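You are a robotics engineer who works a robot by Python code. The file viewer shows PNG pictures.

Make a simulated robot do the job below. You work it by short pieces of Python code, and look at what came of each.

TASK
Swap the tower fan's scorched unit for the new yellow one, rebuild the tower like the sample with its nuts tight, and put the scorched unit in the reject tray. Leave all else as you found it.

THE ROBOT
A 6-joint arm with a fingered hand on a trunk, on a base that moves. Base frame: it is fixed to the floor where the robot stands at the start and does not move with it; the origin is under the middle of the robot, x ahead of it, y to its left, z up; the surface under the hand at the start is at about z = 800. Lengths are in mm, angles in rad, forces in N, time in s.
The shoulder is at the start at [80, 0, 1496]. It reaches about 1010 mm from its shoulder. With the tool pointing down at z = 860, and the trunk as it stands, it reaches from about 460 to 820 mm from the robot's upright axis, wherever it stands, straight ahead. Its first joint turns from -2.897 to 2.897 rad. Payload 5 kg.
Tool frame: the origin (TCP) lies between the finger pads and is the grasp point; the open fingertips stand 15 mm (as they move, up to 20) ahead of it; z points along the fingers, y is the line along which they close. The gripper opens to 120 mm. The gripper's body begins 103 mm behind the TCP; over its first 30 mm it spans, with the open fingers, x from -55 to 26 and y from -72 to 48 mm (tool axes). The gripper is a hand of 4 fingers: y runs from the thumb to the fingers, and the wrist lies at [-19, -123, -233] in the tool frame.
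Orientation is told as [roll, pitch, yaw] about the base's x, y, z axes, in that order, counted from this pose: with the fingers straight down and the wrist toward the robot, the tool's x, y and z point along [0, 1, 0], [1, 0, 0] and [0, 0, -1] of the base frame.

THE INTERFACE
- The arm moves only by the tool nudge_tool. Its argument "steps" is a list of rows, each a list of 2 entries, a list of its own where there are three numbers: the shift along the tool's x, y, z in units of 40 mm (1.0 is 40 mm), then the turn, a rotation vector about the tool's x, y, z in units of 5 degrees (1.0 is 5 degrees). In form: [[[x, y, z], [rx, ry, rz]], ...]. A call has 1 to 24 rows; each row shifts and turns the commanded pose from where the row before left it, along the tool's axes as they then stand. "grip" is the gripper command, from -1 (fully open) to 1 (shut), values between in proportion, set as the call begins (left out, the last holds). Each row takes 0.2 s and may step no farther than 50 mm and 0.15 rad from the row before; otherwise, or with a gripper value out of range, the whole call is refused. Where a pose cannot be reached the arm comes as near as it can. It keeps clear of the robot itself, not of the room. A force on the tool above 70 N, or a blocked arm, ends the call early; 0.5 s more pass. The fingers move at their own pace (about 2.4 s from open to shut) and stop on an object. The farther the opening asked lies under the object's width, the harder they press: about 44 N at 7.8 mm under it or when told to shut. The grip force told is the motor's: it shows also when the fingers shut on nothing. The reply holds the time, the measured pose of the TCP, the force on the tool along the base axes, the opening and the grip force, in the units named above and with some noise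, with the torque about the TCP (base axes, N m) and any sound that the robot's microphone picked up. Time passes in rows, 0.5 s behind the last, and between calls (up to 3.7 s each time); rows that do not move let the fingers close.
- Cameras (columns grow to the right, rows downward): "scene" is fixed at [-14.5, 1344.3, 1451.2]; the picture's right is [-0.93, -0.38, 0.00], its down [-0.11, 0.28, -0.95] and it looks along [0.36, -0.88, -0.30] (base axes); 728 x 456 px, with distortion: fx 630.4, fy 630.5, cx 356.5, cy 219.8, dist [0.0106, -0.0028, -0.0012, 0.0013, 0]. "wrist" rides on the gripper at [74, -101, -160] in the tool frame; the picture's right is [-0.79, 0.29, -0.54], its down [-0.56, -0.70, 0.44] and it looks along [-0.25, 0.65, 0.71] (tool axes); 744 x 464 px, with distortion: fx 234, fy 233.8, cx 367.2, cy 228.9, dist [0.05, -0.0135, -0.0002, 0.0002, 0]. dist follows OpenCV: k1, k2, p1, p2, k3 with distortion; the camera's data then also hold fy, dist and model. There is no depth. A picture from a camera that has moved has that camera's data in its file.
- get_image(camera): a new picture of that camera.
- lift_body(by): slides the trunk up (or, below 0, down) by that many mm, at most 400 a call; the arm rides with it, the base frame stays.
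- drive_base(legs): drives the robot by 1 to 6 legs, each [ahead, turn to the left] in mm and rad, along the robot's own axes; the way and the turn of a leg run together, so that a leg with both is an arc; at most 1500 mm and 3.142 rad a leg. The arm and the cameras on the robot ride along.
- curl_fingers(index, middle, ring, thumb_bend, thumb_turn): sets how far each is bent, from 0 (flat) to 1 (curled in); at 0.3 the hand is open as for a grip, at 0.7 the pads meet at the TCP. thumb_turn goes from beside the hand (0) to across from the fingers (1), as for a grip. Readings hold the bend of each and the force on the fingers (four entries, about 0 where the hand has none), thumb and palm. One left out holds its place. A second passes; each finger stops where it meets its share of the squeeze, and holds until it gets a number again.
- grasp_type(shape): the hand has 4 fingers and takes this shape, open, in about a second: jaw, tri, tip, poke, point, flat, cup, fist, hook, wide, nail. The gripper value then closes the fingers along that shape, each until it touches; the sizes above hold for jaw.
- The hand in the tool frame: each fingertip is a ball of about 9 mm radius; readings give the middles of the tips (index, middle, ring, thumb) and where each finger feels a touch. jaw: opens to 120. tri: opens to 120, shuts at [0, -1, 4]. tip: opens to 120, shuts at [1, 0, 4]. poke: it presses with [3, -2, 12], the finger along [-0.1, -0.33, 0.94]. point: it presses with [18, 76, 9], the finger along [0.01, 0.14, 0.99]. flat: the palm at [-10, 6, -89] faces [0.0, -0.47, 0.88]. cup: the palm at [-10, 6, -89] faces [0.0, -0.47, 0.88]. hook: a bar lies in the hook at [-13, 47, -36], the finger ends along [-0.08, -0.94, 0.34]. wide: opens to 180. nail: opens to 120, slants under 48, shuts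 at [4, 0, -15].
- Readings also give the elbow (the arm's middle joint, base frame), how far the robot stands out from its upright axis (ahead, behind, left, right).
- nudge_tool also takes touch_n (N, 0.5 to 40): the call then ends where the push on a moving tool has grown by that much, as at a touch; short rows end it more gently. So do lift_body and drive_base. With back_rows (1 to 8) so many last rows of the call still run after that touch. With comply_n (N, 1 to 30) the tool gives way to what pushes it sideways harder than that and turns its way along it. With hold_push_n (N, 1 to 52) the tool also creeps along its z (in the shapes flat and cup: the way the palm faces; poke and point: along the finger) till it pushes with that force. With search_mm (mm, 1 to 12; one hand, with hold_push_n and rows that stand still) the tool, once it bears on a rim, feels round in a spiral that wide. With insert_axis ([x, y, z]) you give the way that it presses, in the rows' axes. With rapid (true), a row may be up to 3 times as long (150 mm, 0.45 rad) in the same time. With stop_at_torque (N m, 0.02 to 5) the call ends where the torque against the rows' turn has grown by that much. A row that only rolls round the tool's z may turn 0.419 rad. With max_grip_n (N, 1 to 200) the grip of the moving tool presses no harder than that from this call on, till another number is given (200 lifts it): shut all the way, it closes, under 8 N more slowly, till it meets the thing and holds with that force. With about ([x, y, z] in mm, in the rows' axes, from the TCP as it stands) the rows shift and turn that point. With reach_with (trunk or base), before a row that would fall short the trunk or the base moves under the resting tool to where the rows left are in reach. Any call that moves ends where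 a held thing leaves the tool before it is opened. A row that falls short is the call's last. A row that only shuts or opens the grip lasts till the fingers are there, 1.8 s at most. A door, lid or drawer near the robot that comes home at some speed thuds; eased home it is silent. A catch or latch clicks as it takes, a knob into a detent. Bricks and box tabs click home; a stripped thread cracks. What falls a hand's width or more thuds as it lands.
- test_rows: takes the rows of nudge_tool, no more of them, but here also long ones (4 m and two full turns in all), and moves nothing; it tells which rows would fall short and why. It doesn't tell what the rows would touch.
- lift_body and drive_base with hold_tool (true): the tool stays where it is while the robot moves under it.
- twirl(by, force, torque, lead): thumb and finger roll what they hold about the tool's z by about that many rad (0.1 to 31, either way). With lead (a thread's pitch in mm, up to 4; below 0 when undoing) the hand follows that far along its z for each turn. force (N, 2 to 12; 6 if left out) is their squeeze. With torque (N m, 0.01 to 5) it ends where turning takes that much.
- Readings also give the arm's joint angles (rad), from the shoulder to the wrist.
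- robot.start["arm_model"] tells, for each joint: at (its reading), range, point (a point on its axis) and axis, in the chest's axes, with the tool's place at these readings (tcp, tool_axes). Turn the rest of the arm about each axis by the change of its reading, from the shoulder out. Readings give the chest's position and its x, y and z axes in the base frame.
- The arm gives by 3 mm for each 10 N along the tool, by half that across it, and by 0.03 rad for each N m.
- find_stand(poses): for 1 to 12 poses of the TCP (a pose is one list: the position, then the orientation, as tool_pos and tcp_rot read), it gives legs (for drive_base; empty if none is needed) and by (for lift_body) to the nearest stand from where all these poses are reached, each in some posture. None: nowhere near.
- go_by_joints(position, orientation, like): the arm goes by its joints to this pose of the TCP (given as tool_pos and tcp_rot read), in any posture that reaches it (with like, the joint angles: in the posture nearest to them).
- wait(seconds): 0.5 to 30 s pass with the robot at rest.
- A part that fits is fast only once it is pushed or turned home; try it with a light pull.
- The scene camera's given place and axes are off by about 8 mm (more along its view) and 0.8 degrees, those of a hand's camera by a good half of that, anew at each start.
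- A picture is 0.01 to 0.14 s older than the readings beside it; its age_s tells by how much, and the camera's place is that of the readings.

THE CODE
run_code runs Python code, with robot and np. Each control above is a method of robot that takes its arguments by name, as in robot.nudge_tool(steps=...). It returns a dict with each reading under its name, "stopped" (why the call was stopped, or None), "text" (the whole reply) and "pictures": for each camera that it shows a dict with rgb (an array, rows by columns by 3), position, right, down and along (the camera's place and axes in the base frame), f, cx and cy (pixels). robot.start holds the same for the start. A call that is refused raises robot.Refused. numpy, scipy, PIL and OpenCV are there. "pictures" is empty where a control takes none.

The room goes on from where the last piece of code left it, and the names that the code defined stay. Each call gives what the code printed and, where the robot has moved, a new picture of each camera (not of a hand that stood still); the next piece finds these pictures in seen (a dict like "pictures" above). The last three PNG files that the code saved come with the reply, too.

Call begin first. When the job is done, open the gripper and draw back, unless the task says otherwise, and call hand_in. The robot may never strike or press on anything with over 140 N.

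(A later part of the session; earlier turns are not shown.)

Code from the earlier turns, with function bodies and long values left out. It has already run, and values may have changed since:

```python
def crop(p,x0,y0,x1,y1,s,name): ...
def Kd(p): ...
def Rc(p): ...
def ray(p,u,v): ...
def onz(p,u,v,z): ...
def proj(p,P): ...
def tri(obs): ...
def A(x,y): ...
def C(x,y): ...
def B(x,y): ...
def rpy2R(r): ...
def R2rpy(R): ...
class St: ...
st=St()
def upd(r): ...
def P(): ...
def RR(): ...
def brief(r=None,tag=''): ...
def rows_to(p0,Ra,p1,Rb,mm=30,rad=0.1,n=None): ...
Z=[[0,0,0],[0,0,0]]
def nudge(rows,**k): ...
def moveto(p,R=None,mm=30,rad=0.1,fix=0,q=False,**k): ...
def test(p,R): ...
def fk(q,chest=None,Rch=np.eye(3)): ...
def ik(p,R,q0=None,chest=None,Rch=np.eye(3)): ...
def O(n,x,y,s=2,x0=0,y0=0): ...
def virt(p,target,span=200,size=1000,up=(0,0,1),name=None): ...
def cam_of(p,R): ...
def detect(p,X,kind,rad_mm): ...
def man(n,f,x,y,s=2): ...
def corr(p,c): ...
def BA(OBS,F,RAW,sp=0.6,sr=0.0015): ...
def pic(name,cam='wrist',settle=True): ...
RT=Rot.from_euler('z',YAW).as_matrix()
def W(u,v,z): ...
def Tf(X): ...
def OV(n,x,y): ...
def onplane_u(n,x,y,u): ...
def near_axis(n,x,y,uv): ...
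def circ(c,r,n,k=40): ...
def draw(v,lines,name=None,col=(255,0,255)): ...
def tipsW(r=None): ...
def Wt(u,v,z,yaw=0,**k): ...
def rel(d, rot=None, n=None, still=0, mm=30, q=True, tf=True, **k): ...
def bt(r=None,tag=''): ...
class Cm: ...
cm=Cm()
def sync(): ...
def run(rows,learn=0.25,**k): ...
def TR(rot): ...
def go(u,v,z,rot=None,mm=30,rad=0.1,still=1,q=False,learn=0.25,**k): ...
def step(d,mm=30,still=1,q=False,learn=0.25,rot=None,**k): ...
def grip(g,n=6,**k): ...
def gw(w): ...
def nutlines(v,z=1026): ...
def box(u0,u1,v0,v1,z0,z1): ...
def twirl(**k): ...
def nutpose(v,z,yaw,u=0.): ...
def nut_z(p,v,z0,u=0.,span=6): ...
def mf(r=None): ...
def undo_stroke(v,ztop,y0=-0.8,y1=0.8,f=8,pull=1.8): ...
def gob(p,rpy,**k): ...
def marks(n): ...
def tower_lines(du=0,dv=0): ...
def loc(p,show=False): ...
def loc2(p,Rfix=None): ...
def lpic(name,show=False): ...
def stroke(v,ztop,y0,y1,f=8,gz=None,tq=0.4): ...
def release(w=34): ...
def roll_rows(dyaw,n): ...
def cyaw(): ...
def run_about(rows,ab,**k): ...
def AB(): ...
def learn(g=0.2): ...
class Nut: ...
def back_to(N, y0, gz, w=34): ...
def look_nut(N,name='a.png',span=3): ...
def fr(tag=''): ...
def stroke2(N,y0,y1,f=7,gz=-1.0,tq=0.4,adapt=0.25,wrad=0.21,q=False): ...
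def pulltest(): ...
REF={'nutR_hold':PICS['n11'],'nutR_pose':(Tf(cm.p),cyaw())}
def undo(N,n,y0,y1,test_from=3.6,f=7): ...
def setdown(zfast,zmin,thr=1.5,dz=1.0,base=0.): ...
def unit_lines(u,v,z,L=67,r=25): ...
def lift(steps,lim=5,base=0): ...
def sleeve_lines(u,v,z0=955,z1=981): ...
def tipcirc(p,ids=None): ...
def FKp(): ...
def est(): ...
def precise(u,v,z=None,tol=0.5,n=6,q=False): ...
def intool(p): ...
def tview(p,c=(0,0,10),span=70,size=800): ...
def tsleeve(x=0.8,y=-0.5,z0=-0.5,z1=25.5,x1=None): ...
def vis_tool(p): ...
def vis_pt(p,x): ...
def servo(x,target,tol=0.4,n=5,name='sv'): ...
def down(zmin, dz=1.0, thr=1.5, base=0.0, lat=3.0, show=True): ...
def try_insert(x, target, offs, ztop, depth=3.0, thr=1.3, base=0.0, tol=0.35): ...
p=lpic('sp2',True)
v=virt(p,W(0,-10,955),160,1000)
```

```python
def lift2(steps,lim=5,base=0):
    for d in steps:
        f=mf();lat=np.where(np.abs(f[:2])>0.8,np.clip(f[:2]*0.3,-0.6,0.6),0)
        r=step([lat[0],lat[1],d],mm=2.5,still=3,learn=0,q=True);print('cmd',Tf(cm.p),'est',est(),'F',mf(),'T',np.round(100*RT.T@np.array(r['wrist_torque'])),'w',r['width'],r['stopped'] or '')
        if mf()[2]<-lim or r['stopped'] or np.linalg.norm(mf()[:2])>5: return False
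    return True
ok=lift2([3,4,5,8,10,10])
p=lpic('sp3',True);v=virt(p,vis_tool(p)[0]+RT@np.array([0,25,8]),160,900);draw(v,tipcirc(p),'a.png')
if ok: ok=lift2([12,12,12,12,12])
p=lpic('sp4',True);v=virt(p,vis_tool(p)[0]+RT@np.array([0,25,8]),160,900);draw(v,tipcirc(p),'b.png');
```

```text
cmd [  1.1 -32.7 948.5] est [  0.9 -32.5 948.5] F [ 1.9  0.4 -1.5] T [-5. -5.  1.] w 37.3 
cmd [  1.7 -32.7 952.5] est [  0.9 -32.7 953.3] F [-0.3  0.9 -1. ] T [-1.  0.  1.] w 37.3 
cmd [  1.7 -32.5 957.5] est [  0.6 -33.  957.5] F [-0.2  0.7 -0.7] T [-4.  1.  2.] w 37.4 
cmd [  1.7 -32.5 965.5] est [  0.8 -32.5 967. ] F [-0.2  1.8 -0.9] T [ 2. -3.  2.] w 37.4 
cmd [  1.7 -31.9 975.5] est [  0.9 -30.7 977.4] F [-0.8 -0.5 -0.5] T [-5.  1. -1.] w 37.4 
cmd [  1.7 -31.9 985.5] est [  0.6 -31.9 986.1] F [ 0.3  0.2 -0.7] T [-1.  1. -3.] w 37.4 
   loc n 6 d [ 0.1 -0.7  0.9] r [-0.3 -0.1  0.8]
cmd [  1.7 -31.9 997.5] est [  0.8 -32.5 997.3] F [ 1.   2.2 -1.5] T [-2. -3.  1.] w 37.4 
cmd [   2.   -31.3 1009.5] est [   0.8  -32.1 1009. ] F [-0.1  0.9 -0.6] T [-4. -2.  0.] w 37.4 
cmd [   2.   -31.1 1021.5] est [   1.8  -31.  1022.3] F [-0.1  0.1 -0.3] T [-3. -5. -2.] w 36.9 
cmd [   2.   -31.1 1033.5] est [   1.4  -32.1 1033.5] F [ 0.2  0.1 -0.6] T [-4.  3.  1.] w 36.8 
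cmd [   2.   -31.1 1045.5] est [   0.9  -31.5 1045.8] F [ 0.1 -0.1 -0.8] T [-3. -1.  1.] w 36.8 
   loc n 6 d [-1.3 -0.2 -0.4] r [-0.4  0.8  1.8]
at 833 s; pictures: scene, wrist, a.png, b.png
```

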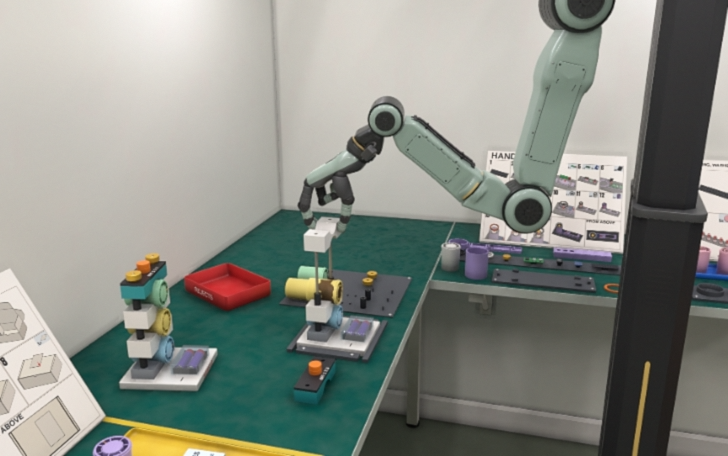

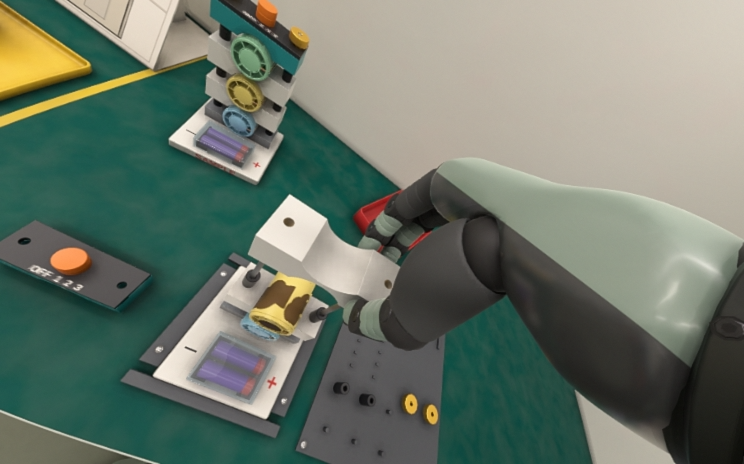

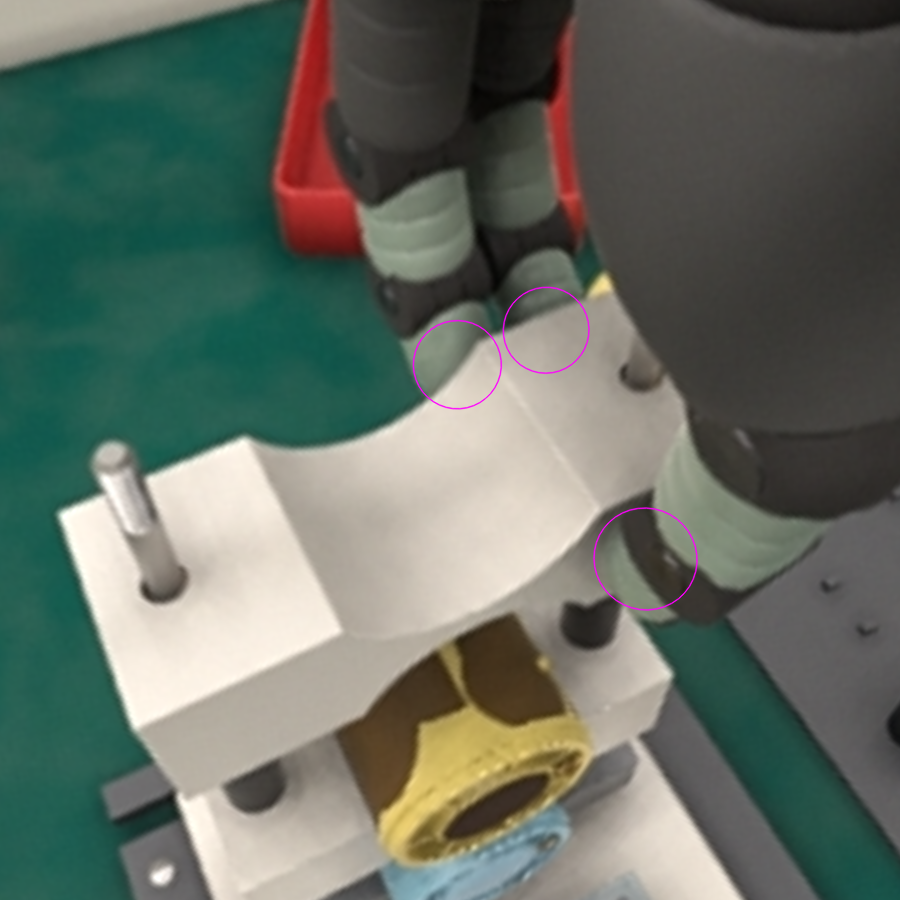

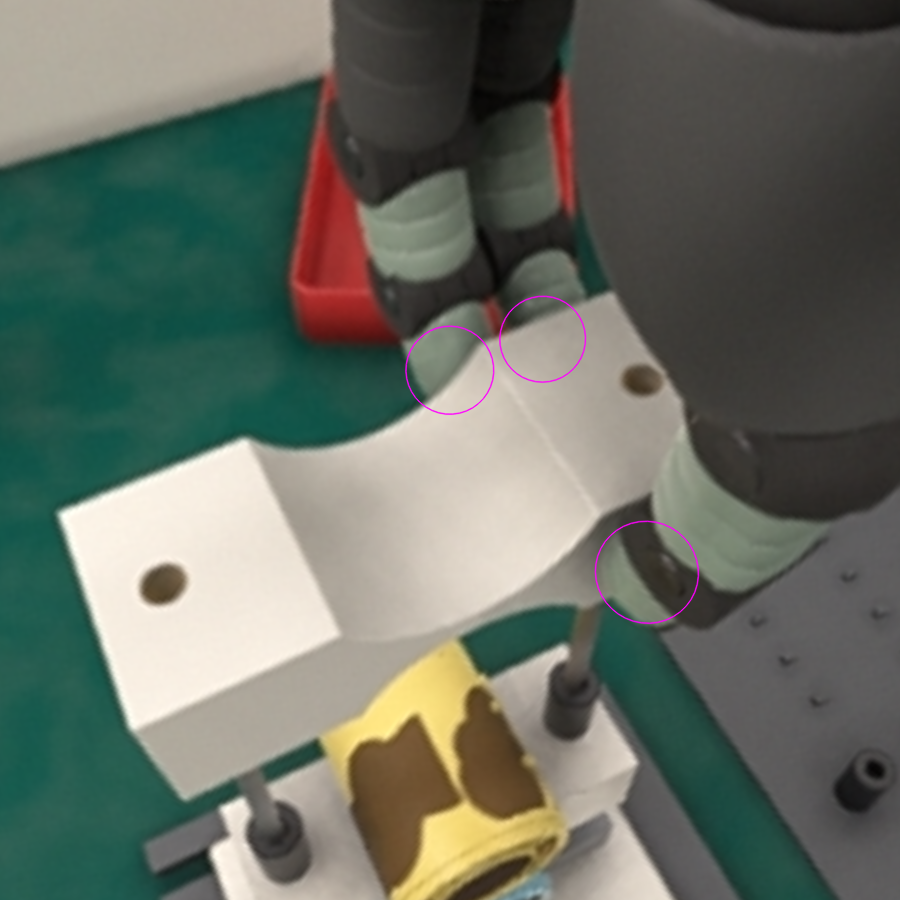

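```python
ok=lift2([6,6]);p=lpic('sp5',True);REF['sp_hold']=(p,est());print(est(),vis_pt(p,(0,0,0)))
step([0,0,20],learn=0.1)
go(55,175,1078,(0,0,0),mm=25,learn=0.05,q=True)
go(55,175,880,(0,0,0),mm=25,learn=0.05)
p=pic('sp6');crop(p,0,0,744,464,1.5,'a.png')
setdown(832,818,thr=2.0,base=-0.7);fr()
p=lpic('sp7',True);REF['sp_down']=(p,est());print(est())
draw(tview(p,(30,0,5),160,900),[],'b.png');
```

```text
cmd [   2.   -31.1 1051.5] est [   1.3  -32.3 1053. ] F [ 0.1 -0.1 -0. ] T [-0. -1. -2.] w 36.8 
cmd [   2.   -31.1 1057.5] est [   0.5  -31.  1058.1] F [ 0.1  0.  -0.7] T [-3.  2.  0.] w 36.8 
   loc n 6 d [ 1.4  0.1 -0.2] r [ 0.1 -0.3 -0.1]
[   0.5  -31.  1058.1] [   1.8  -31.8 1058.1]
 uvz 0.5 -31.8 1079.0 rot 0.000 0.001 -0.001 F 0.2 -0.3 -1.0 T -0.02 -0.02 -0.01 w 36.4 gf 16.0 
 uvz 54.6 176.8 878.6 rot -0.001 0.003 -0.002 F -0.4 0.3 0.4 T -0.01 0.02 -0.01 w 36.5 gf 15.7 
 uvz 55.9 177.8 833.4 rot -0.001 0.002 -0.002 F 0.7 0.9 -0.5 T -0.04 0.01 -0.01 w 35.3 gf 16.6 
down uvz 57.0 175.3 824.5 rot -0.000 0.003 -0.000 F -0.4 -0.9 1.8 T 0.05 0.07 0.02 w 36.6 gf 16.3 
  cmd [ 55.  175.2 824.1] [-0.4 -0.2  1.7]
 w 36.6 gf 16.3 ff [8.5, 7.5, 0.0, 0.1, 16.6, 0.1] tips [10.1, 26.1, 4.2] [0.9, -30.4, 3.8] touch [[11.1, 19.8, 3.8], [-11.6, 20.0, 4.5], None, [0.7, -24.0, 3.9]] F [-0.4 -0.2  1.7] T [0.04, 0.07, 0.02] t 848.4
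   loc n 2 d [-0.8 -1.2 -0.7] r [ 0.1 -0.2 -1. ]
[ 56.9 175.1 823.8]
at 849 s; pictures: scene, wrist, a.png, b.png
```

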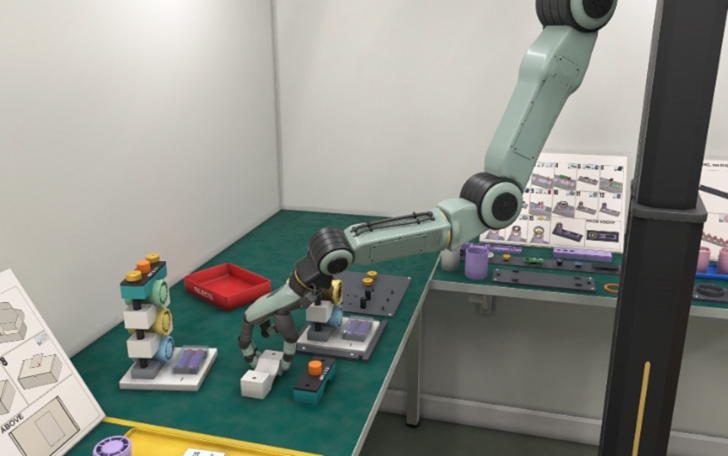

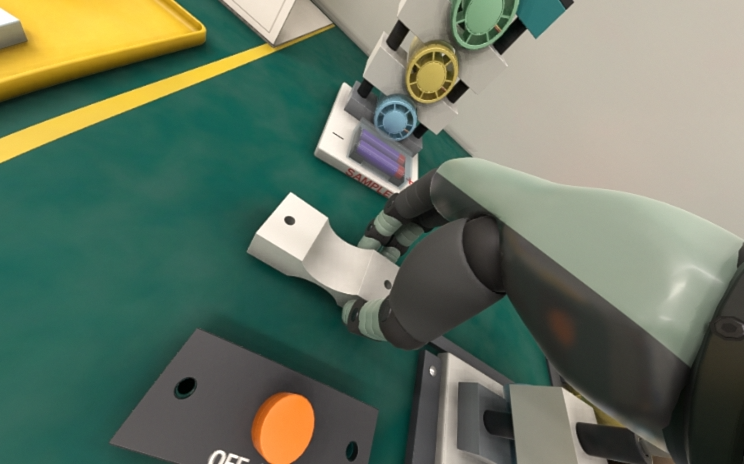

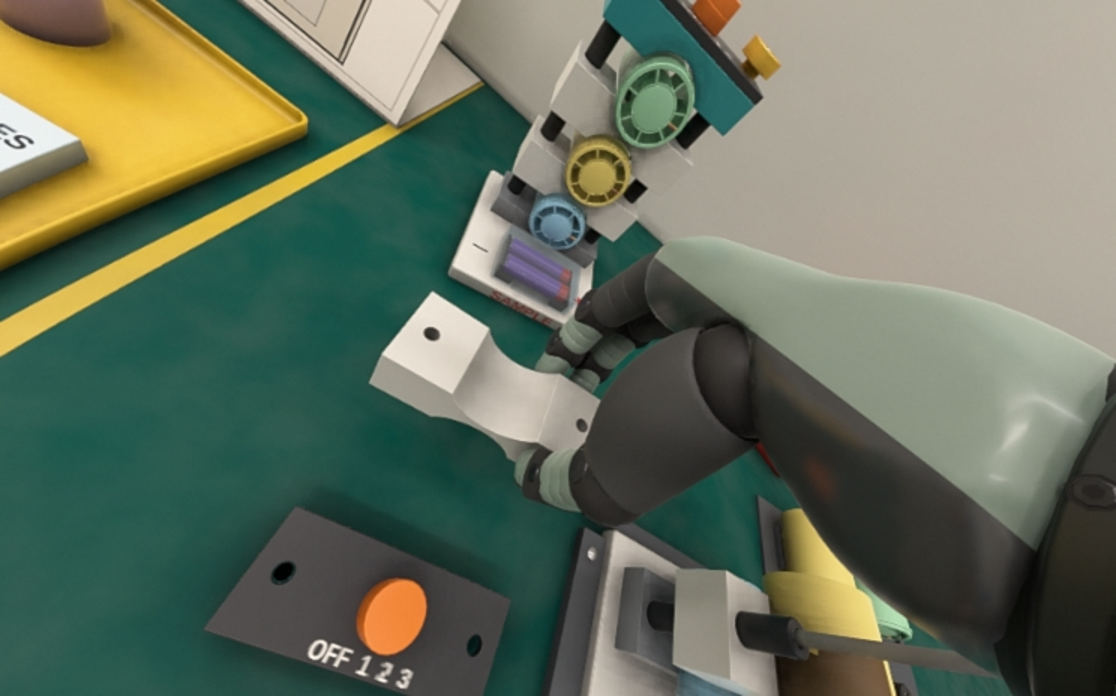

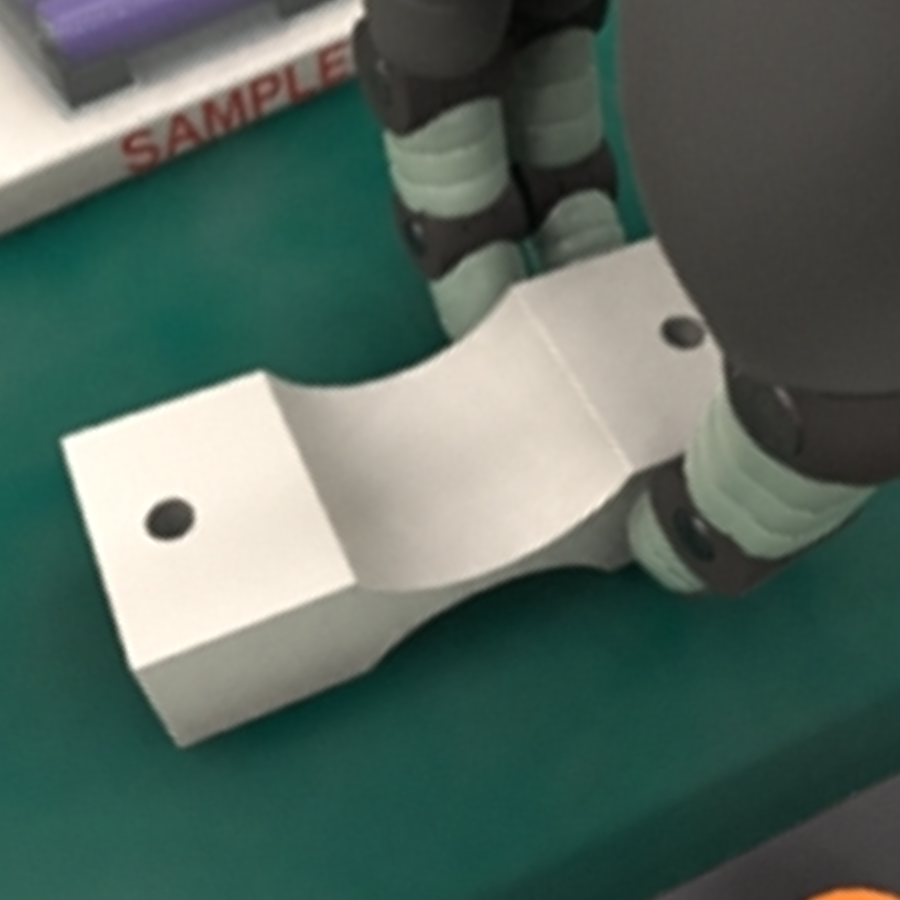

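```python
step([0,0,1.0],learn=0,q=True)
run([Z]*5,grip=gw(64),learn=0);fr()
step([0,0,45],mm=10,learn=0.1,q=True)
p=lpic('sp8');REF['sp_rest']=p
go(55,175,1080,learn=0.05,q=True)
LEAN=(-0.13,0,0)
go(0.5,2,1080,LEAN,learn=0.05,grip=gw(90))
go(0.5,2,1040,LEAN,mm=10,learn=0.2)
go(0.5,2,990,LEAN,mm=8,touch_n=3,learn=0.2);fr()
go(0.5,2,950,LEAN,mm=5,touch_n=2.5,learn=0.2);fr()
p=lpic('u1',True);v=virt(p,W(0,10,975),220,1000);draw(v,tipcirc(p)+unit_lines(-1.2,0,909.5),'a.png');
```

```text
w 63.7 gf 0.1 ff [0.0, 0.0, 0.0, 0.0, 0.0, 0.2] tips [10.3, 39.8, 5.0] [-0.3, -42.9, 4.1] touch None F [-0.  -0.2  0.1] T [0.01, 0.02, 0.03] t 851.9
 uvz -1.5 2.6 1081.5 rot -0.122 -0.002 0.003 F -0.6 0.2 -0.2 T 0.03 -0.02 0.01 w 91.0 gf 0.0 
 uvz 0.2 3.6 1039.8 rot -0.134 -0.002 -0.001 F 0.0 -0.8 0.4 T 0.01 -0.00 0.01 w 91.0 gf 0.2 
 uvz 0.3 -0.0 990.4 rot -0.134 -0.002 -0.001 F -0.6 0.4 0.2 T 0.00 -0.05 0.00 w 91.0 gf 0.1 
 w 91.0 gf 0.1 ff [0.1, 0.0, 0.0, 0.1, 0.1, 0.0] tips [11.3, 53.4, 4.9] [-0.2, -55.0, 4.3] touch None F [-0.6  0.4  0.2] T [0.01, -0.05, 0.0] t 862.0
 uvz -0.2 2.1 948.8 rot -0.134 -0.002 -0.001 F 0.7 -0.4 -0.6 T -0.00 -0.01 -0.01 w 91.0 gf 0.1 
 w 91.0 gf 0.1 ff [0.0, 0.0, 0.1, 0.1, 0.0, 0.1] tips [11.3, 53.4, 4.9] [-0.2, -55.0, 4.3] touch None F [ 0.7 -0.4 -0.6] T [0.0, -0.01, -0.01] t 864.3
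   loc n 5 d [ 0.4  0.3 -0.2] r [ 0.1 -0.1  1.3]
at 865 s; pictures: scene, wrist, a.png
```

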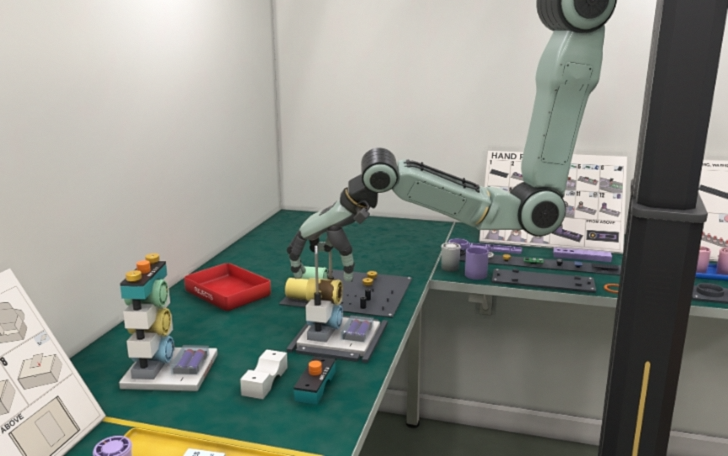

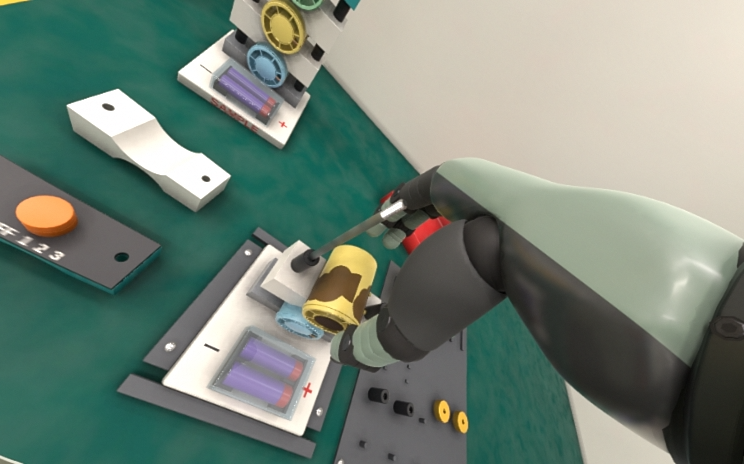

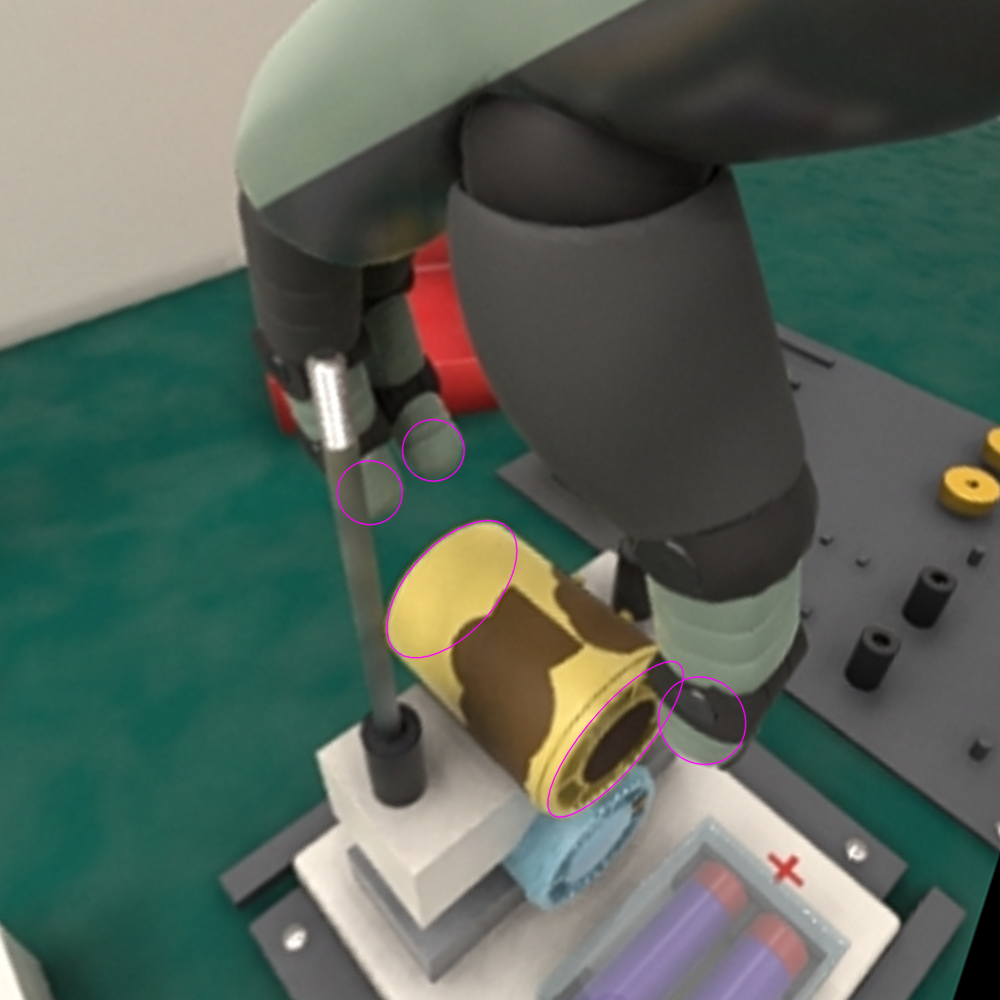

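```python
for z in (944,939,935,932,929,926.5):
    r=go(0.5,2,z,LEAN,mm=1.5,touch_n=3,learn=0.1,still=2,q=True);print(z,est(),mf(),r['finger forces'],r.get('touch'),r['stopped'] or '')
    if r['stopped'] or max(r['finger forces'])>1.5 or np.linalg.norm(mf())>2.5: break
p=lpic('u2',True);v=virt(p,W(0,10,975),220,1000);draw(v,tipcirc(p)+unit_lines(-1.2,0,909.5),'a.png');print(vis_pt(p,(0,0,0)))
```

```text
944 [  0.    1.4 943.2] [ 0.1  0.2 -0.1] [0.0, 0.0, 0.0, 0.0, 0.1, 0.1] None 
939 [  0.9   1.7 938.1] [ 0.   0.2 -0.3] [0.1, 0.0, 0.0, 0.0, 0.0, 0.1] None 
935 [  1.    2.1 934.4] [-0.2  0.   0.4] [0.1, 0.1, 0.1, 0.0, 0.0, 0.1] None 
932 [  1.8   2.6 931.6] [ 0.1 -0.3 -0.5] [0.0, 0.1, 0.1, 0.0, 0.0, 0.0] None 
929 [  1.5   3.2 929. ] [-0.5  0.2  0.2] [0.0, 0.0, 0.1, 0.0, 0.0, 0.0] None 
926.5 [  2.    3.3 927.7] [-0.1 -0.1  0. ] [0.0, 0.1, 0.0, 0.0, 0.1, 0.1] None 
   loc n 5 d [ 0.1 -0.9 -0.5] r [ 0.  -0.2 -0.1]
[  1.1   2.2 927.5]
at 872 s; pictures: scene, wrist, a.png
```

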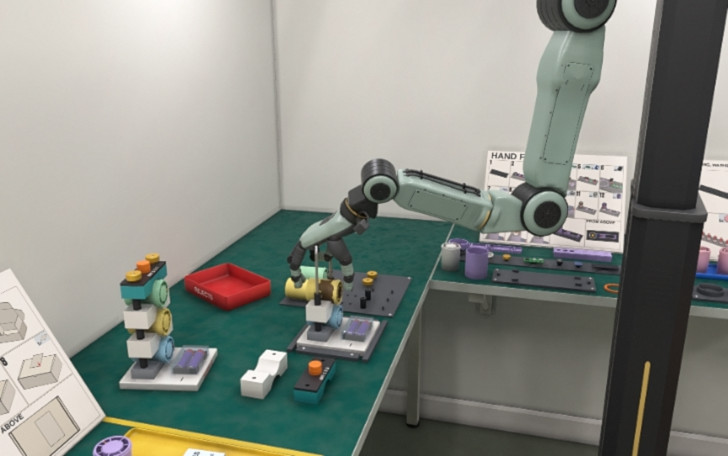

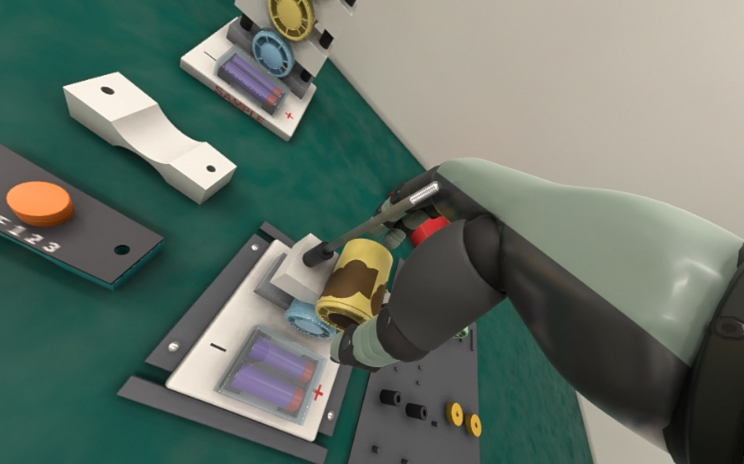

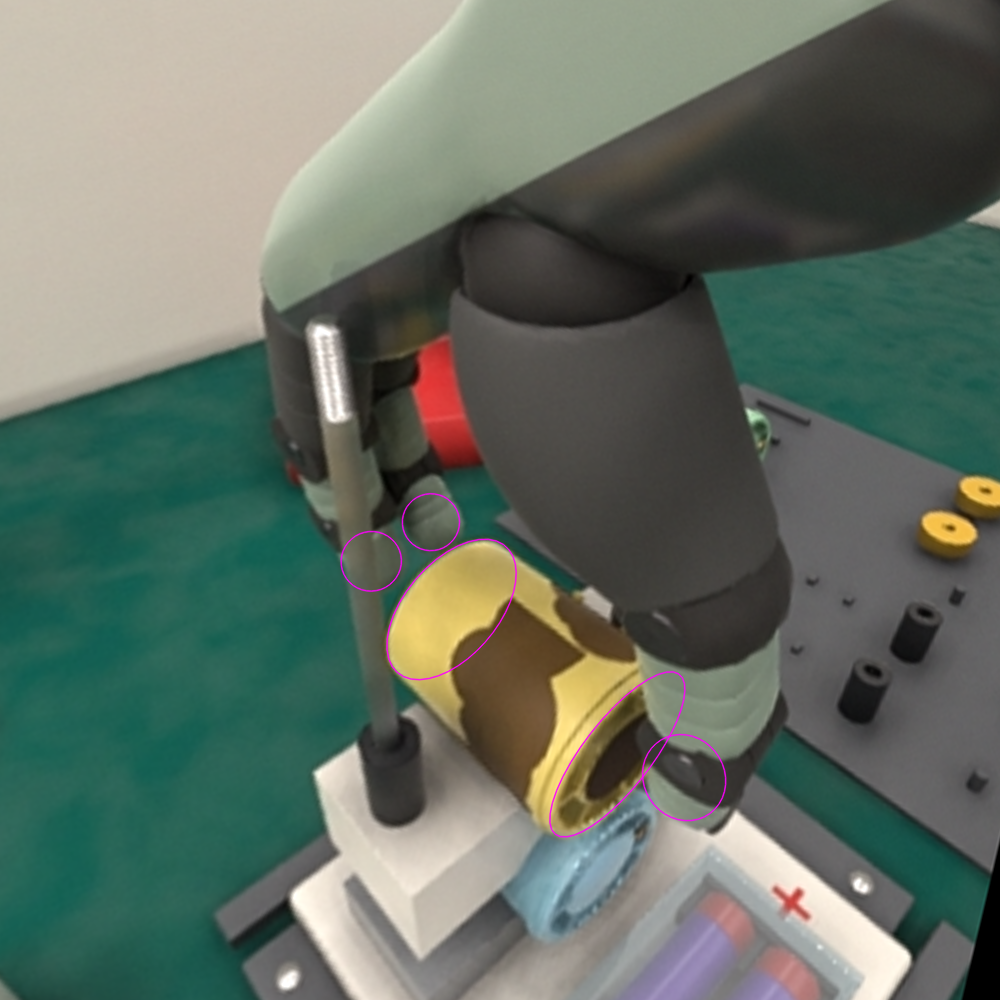

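```python
r=step([-1.1,0,-2],mm=1.5,touch_n=3,learn=0,still=2);fr()
r=run([Z]*7,grip=1,max_grip_n=7,learn=0);fr()
r=run([Z]*4,grip=1,max_grip_n=12,learn=0);fr()
p=lpic('u3',True);REF['old_grip']=(p,est());print(est(),vis_pt(p,(0,0,0)))
v=virt(p,W(0,10,930),170,900);draw(v,tipcirc(p)+unit_lines(-1.2,0,909.5),'a.png')
ok=lift([3,6,12,25,30,30,30,20],lim=3);fr()
p=lpic('u4',True);v=virt(p,W(0,0,980),260,900);draw(v,tipcirc(p),'b.png');
print('tray',[Tf(onz(*O('v3',*a),z)) for a,z in[((404,98),830),((601,115),830),((685,225),830),((519,251),830),((517,283),800)]])
print([Tf(tri([O('v3',*a),O('v5',*b,1),O('v2',*c)])[0]) for a,b,c in[((404,98),(156,80),(419,299)),((601,115),(309,81),(566,274)),((685,225),(367,155),(630,352)),((519,251),(254,201),(497,404))]])
```

```text
uvz 0.0 2.9 925.7 rot -0.132 -0.004 -0.001 F 0.7 -1.0 0.1 T 0.00 0.01 -0.01 w 91.0 gf 0.0 
 w 91.0 gf 0.0 ff [0.0, 0.1, 0.0, 0.0, 0.0, 0.1] tips [11.3, 53.4, 4.9] [-0.2, -55.0, 4.3] touch None F [-0.1  0.2 -0.3] T [0.0, 0.01, -0.01] t 873.2
 w 61.7 gf 7.1 ff [3.8, 3.4, 0.0, 0.0, 7.1, 0.0] tips [10.8, 38.5, 5.3] [0.3, -44.9, 2.3] touch [[10.8, 30.3, 6.0], [-10.7, 30.7, 5.0], None, [0.0, -36.8, 2.9]] F [ 0.  0. -0.] T [0.03, -0.03, -0.05] t 876.0
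 w 60.9 gf 12.0 ff [6.7, 5.8, 0.0, 0.1, 12.2, 0.0] tips [10.8, 36.6, 4.4] [0.4, -43.4, 4.4] touch [[10.5, 31.0, 5.0], [-11.4, 30.7, 5.6], None, [0.2, -37.1, 3.4]] F [-0.1  0.2 -0.3] T [0.0, 0.03, 0.05] t 876.9
   loc n 5 d [-0.1 -1.4 -0.1] r [-0.1 -0.3  0.7]
[  0.7   2.5 925.5] [ -0.3   2.3 925.9]
z 927.7 [ -1.8   1.6 927.3] F [-0.3 -0.  -0.4] T [ 4. -1. -1.] w 60.9 
z 933.7 [ -0.5   1.7 931.8] F [ 0.   0.1 -0.2] T [-1.  2. -1.] w 60.9 
z 945.7 [ -0.3   1.8 945.7] F [-0.2 -0.1 -0.3] T [-2. -2.  1.] w 60.9 
z 970.7 [ -0.5   3.1 971.3] F [-0.4 -0.1 -1.1] T [-2. -3. -1.] w 60.5 
z 1000.7 [  -0.6    1.6 1002.3] F [ 0.3 -0.2 -0.4] T [ 3. -0. -2.] w 60.5 
z 1030.7 [  -0.2    3.4 1031. ] F [-0.3 -0.1 -0.2] T [ 1. -0.  1.] w 60.4 
z 1060.7 [   0.8    2.4 1062.3] F [-0.   0.2 -0.3] T [ 0.  1. -1.] w 60.4 
z 1080.7 [   0.7    5.  1081.9] F [ 0.  -0.  -0.5] T [ 2. -1. -3.] w 60.4 
 w 60.4 gf 11.3 ff [6.5, 6.2, 0.0, 0.1, 12.8, 0.1] tips [10.8, 36.6, 4.4] [0.0, -43.8, 2.2] touch [[10.8, 30.7, 5.3], [-11.0, 31.1, 4.0], None, [-0.2, -37.1, 2.4]] F [ 0.  -0.  -0.5] T [0.02, -0.01, -0.03] t 895.8
   loc n 6 d [-0.2 -0.3 -0.3] r [-0.3  0.3  0.2]
tray [array([281.1, -46.6, 830. ]), array([ 450.3, -137.3,  830. ]), array([ 381.9, -260.3,  830. ]), array([ 209.8, -168.2,  830. ]), array([ 209.8, -173. ,  800. ])]
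[array([272.6, -51.4, 835.8]), array([ 419.5, -144.2,  845.8]), array([ 366.5, -260. ,  839.6]), array([ 203.1, -170.6,  836.8])]
at 896 s; pictures: scene, wrist, a.png, b.png
```

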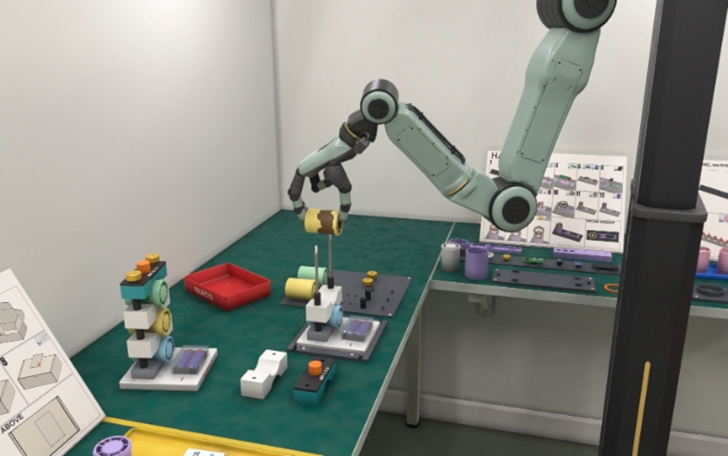

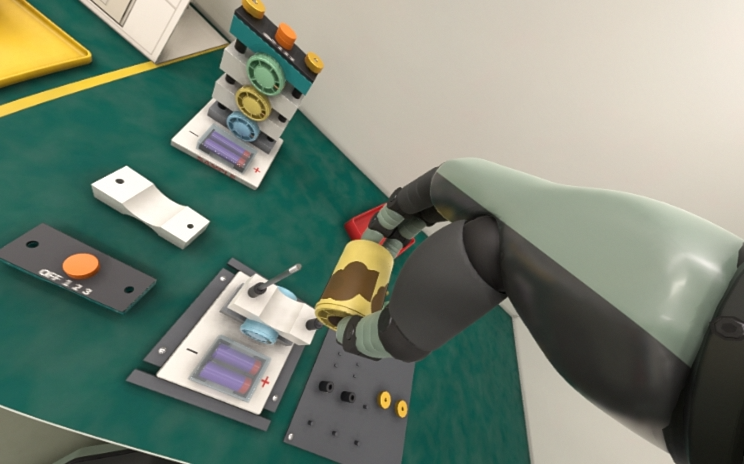

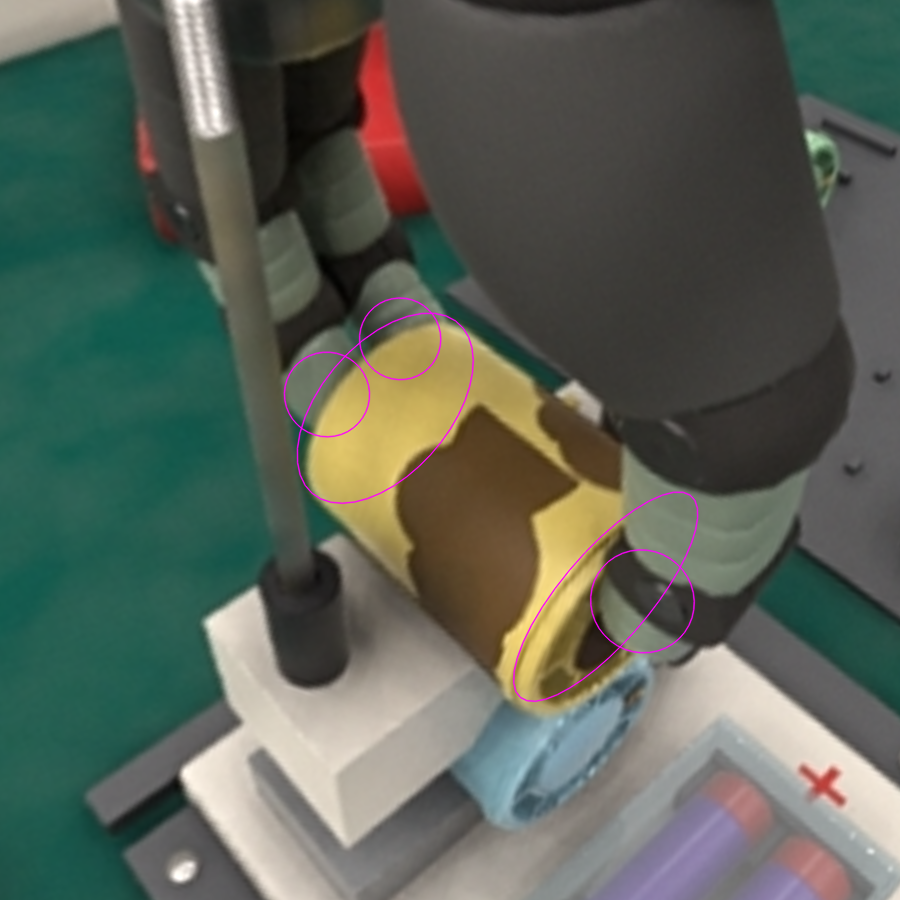

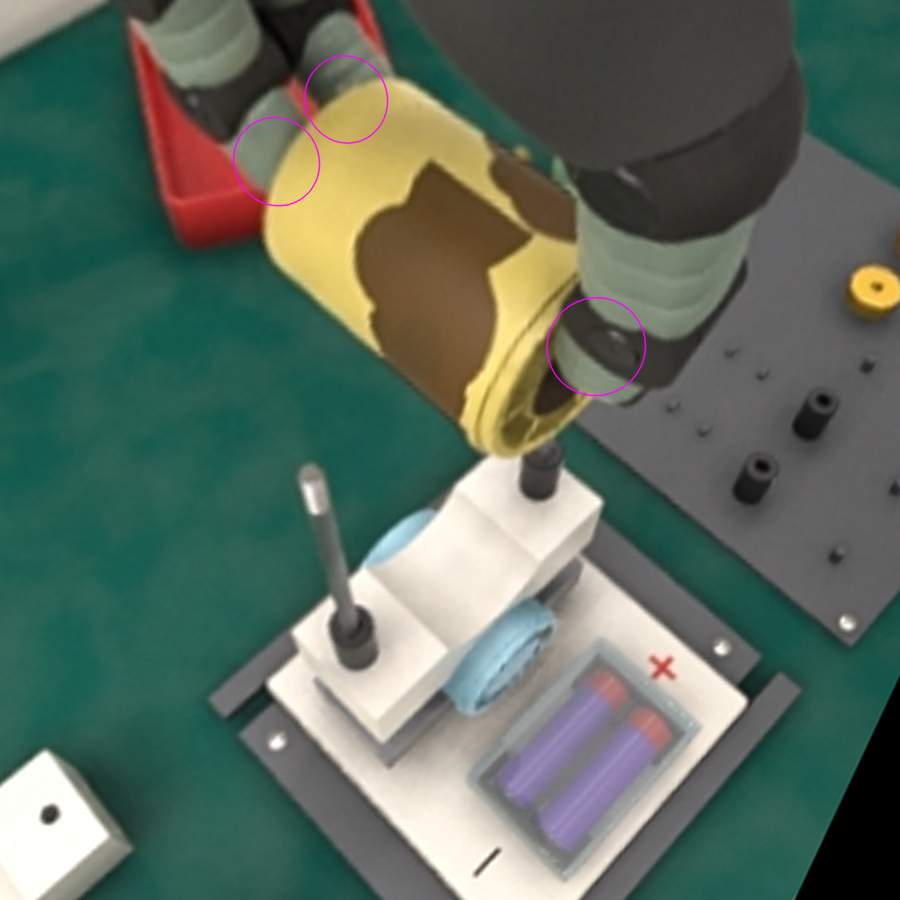

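```python
ch=np.array(st.r['chest position'])
for dz in(-100,-150,-200):
    for pose in[((315,-155,845),(-0.13,0,-0.3)),((315,-155,920),(-0.13,0,-0.3)),((150,-160,1075+dz),(-0.13,0,0))]:
        q,e=ik(W(*pose[0]),TR(pose[1]),chest=ch+[0,0,dz]);print(dz,pose[0],np.round(q*100),round(e,1),[Tf(x).round() for x in fk(q,ch+[0,0,dz])[2][3:6]])
go(120,-170,1082,LEAN,mm=25,learn=0.05)
```

```text
-100 (315, -155, 845) [-16.  86.   0.  59. -40. -90.  47.] 0.0 [array([-132., -125., 1158.]), array([ -28., -120., 1107.]), array([ 201., -108., 1079.])]
-100 (315, -155, 920) [ -16.   82.    0.   89.  -34. -114.   36.] 0.0 [array([-141., -125., 1146.]), array([ -28., -120., 1122.]), array([ 201., -108., 1154.])]
-100 (150, -160, 975) [ -10.   41.    0.  181.   -9. -156.   -9.] 0.0 [array([-268., -144., 1036.]), array([-158., -146., 1070.]), array([  27., -149., 1209.])]
-150 (315, -155, 845) [ -16.   82.    0.   81.  -35. -107.   39.] 0.0 [array([-140., -125., 1096.]), array([ -30., -120., 1064.]), array([ 201., -108., 1079.])]
-150 (315, -155, 920) [ -16.   84.    0.  100.  -32. -126.   31.] 0.0 [array([-137., -125., 1101.]), array([ -22., -119., 1092.]), array([ 201., -108., 1154.])]
-150 (150, -160, 925) [ -10.   41.    0.  181.   -9. -156.   -9.] 0.0 [array([-268., -144.,  986.]), array([-158., -146., 1020.]), array([  27., -149., 1159.])]
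-200 (315, -155, 845) [ -16.   83.    0.   95.  -33. -120.   33.] 0.0 [array([-139., -125., 1047.]), array([ -25., -120., 1032.]), array([ 201., -108., 1079.])]
-200 (315, -155, 920) [ -16.   87.    0.  108.  -31. -137.   28.] 0.0 [array([-129., -125., 1062.]), array([ -13., -119., 1067.]), array([ 201., -108., 1154.])]
-200 (150, -160, 875) [ -10.   41.    0.  181.   -9. -156.   -9.] 0.0 [array([-268., -144.,  936.]), array([-158., -146.,  970.]), array([  27., -149., 1109.])]
 uvz 117.9 -170.8 1084.2 rot -0.130 -0.002 0.001 F -0.3 0.2 0.8 T -0.00 -0.02 -0.03 w 60.1 gf 12.0
at 899 s; pictures: scene, wrist
```

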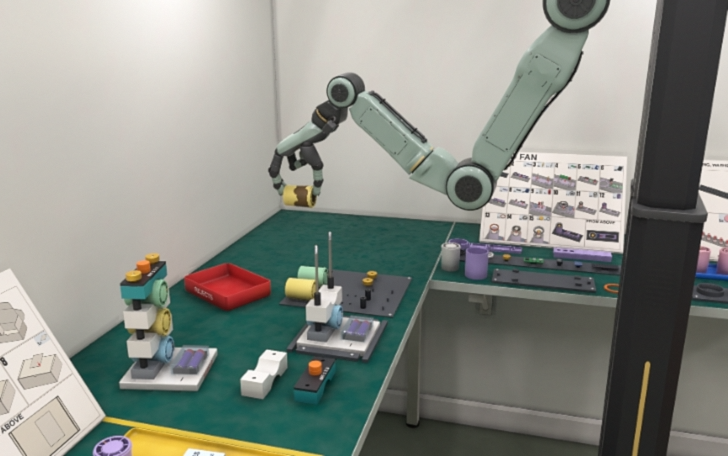

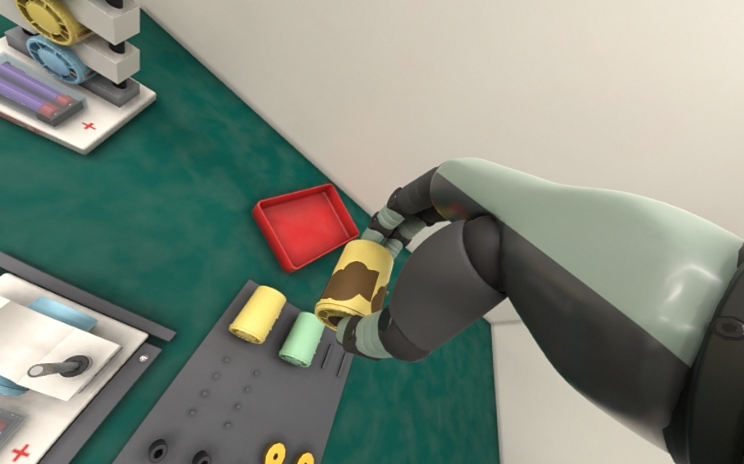

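```python
def body(by):
    r=upd(robot.lift_body(by=by));upd(robot.wait(seconds=0.5));cm.p=cm.p+[0,0,by];print('body',Tf(P())-Tf(cm.p),st.r['chest position'],r['stopped'] or '')
body(-100)
go(315,-155,930,(-0.13,0,-0.3),mm=20,learn=0.1)
go(315,-155,890,(-0.13,0,-0.3),mm=10,learn=0.2)
p=pic('tr1');v=virt(p,W(315,-155,820),300,1000)
draw(v,[np.array([W(272,-51,836),W(430,-143,836),W(367,-260,836),W(203,-170,836),W(272,-51,836)])],'a.png');print(st.r['elbow'])
```

```text
body [-1.  -0.5  3.7] [1.0, 1.3, 1396.5] 
  cmd mismatch [-2.1 -3.3  2.3]
 uvz 312.9 -158.3 932.3 rot -0.133 -0.002 -0.307 F 0.1 0.6 -0.5 T 0.01 -0.01 -0.03 w 60.4 gf 11.7 
 uvz 314.5 -155.3 890.8 rot -0.133 -0.003 -0.307 F -0.1 0.0 -1.7 T 0.00 0.02 0.00 w 60.4 gf 12.2 
[399.9, 53.7, 1143.5]
at 906 s; pictures: scene, wrist, a.png
```

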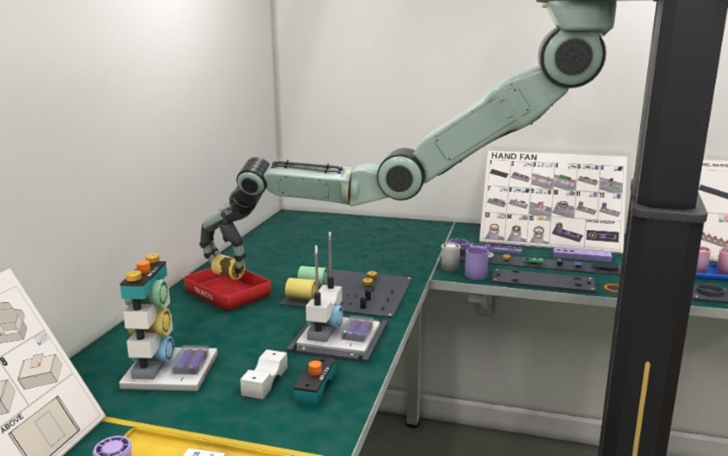

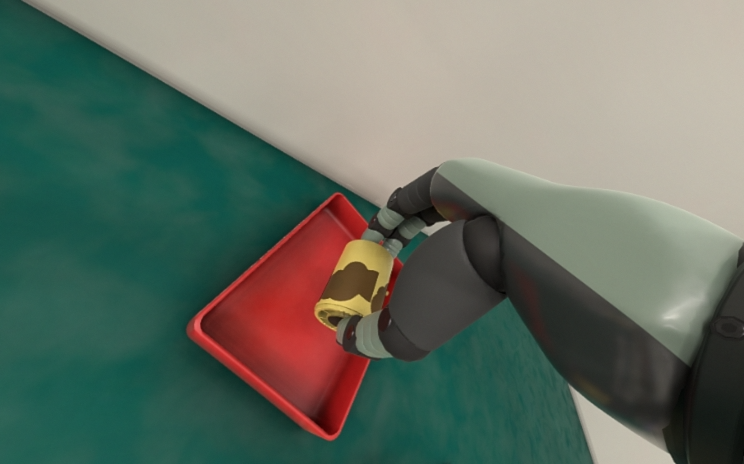

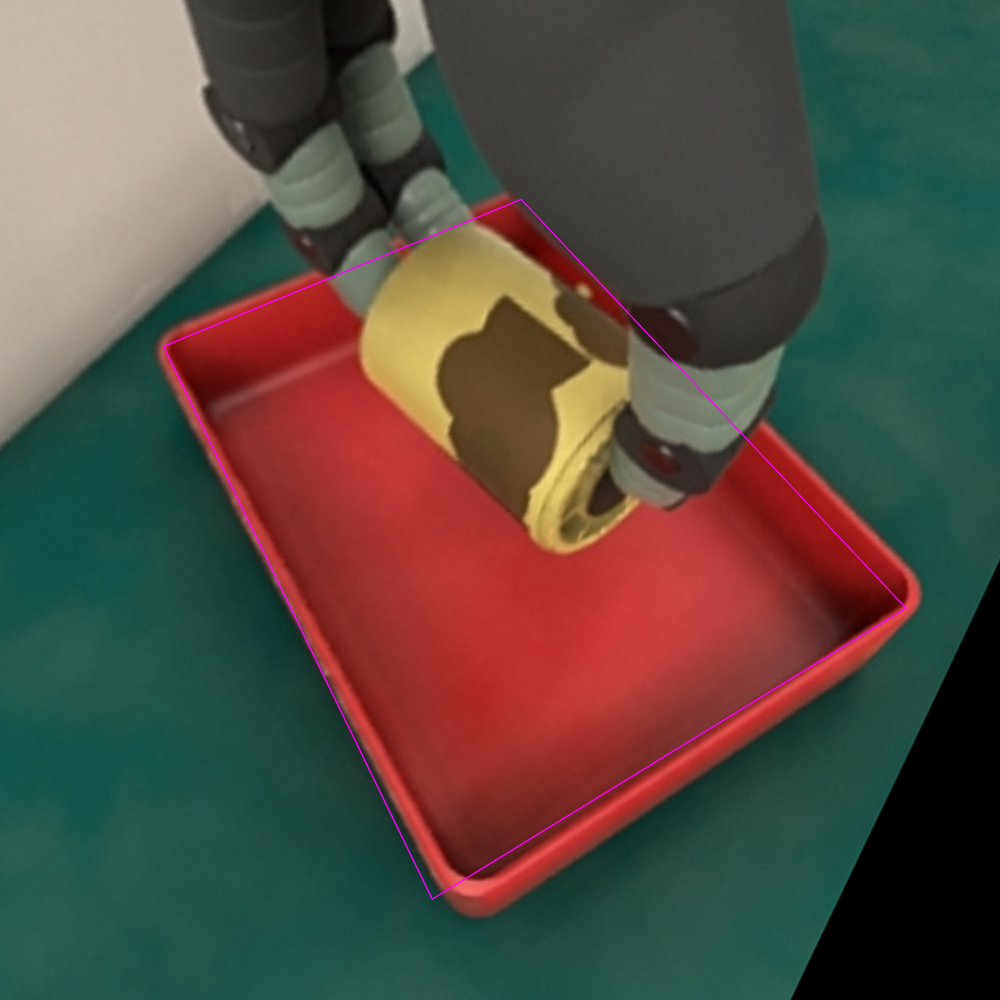

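```python
go(315,-157,856,(-0.13,0,-0.35),mm=6,touch_n=3,learn=0.2)
down(838,dz=1.2,thr=1.3,base=-0.3)
step([0,0,0.5],learn=0,q=True)
run([Z]*6,grip=gw(84),learn=0);fr()
step([0,0,70],mm=10,learn=0.1)
p=pic('tr2');v=virt(p,W(315,-155,820),300,900,name='a.png')
go(120,-170,975,LEAN,mm=25,learn=0.1)
body(100)
```

```text
uvz 313.8 -157.0 858.5 rot -0.131 -0.005 -0.350 F 0.1 0.3 -0.1 T -0.02 0.02 0.00 w 61.0 gf 12.4 
   cmd z 855.3 est [ 315.4 -155.9  858. ] F [ 0.4 -0.2 -0.4] T [ 2. -3.  2.] w 61.3
   cmd z 854.1 est [ 315.8 -155.9  858.6] F [-0.3 -0.4 -0.5] T [0. 1. 0.] w 61.3
   cmd z 852.9 est [ 314.6 -156.1  856.7] F [-0.3 -0.3 -0.5] T [-0. -1. -1.] w 61.3
   cmd z 851.7 est [ 315.3 -155.7  855.1] F [ 0.1  0.2 -0.5] T [1. 3. 0.] w 60.6
   cmd z 850.5 est [ 314.9 -156.   853.1] F [ 0.1  0.  -0.5] T [ 2. -0. -3.] w 60.7
   cmd z 849.3 est [ 315. -156.  852.] F [ 0.5  0.1 -0.6] T [-1.  0.  3.] w 60.7
   cmd z 848.1 est [ 314.9 -155.7  851.2] F [ 0.2 -0.2 -0.7] T [ 2. -0. -2.] w 60.7
   cmd z 846.9 est [ 315.1 -156.3  849.8] F [-0.2 -0.1 -0.2] T [-3.  2.  0.] w 60.7
   cmd z 845.7 est [ 315.1 -156.1  849.5] F [-0.2 -0.1  1.5] T [ 4.  6. -1.] w 61.0
   contact 
 w 85.4 gf 0.0 ff [0.0, 0.0, 0.0, 0.1, 0.0, 0.1] tips [11.2, 51.4, 5.4] [-0.2, -52.4, 3.9] touch None F [-0.1 -0.2 -0.1] T [0.0, 0.01, -0.02] t 917.2
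 uvz 315.7 -157.3 917.4 rot -0.131 -0.005 -0.350 F -0.7 -0.0 -0.7 T -0.00 -0.04 0.01 w 85.4 gf 0.0 
 uvz 118.1 -169.5 977.1 rot -0.131 0.001 -0.004 F -0.0 0.8 -0.4 T 0.03 -0.00 -0.03 w 85.4 gf 0.1 
body [-1.5 -1.1  3.3] [-0.2, -0.4, 1495.0]
at 924 s; pictures: scene, wrist, a.png
```

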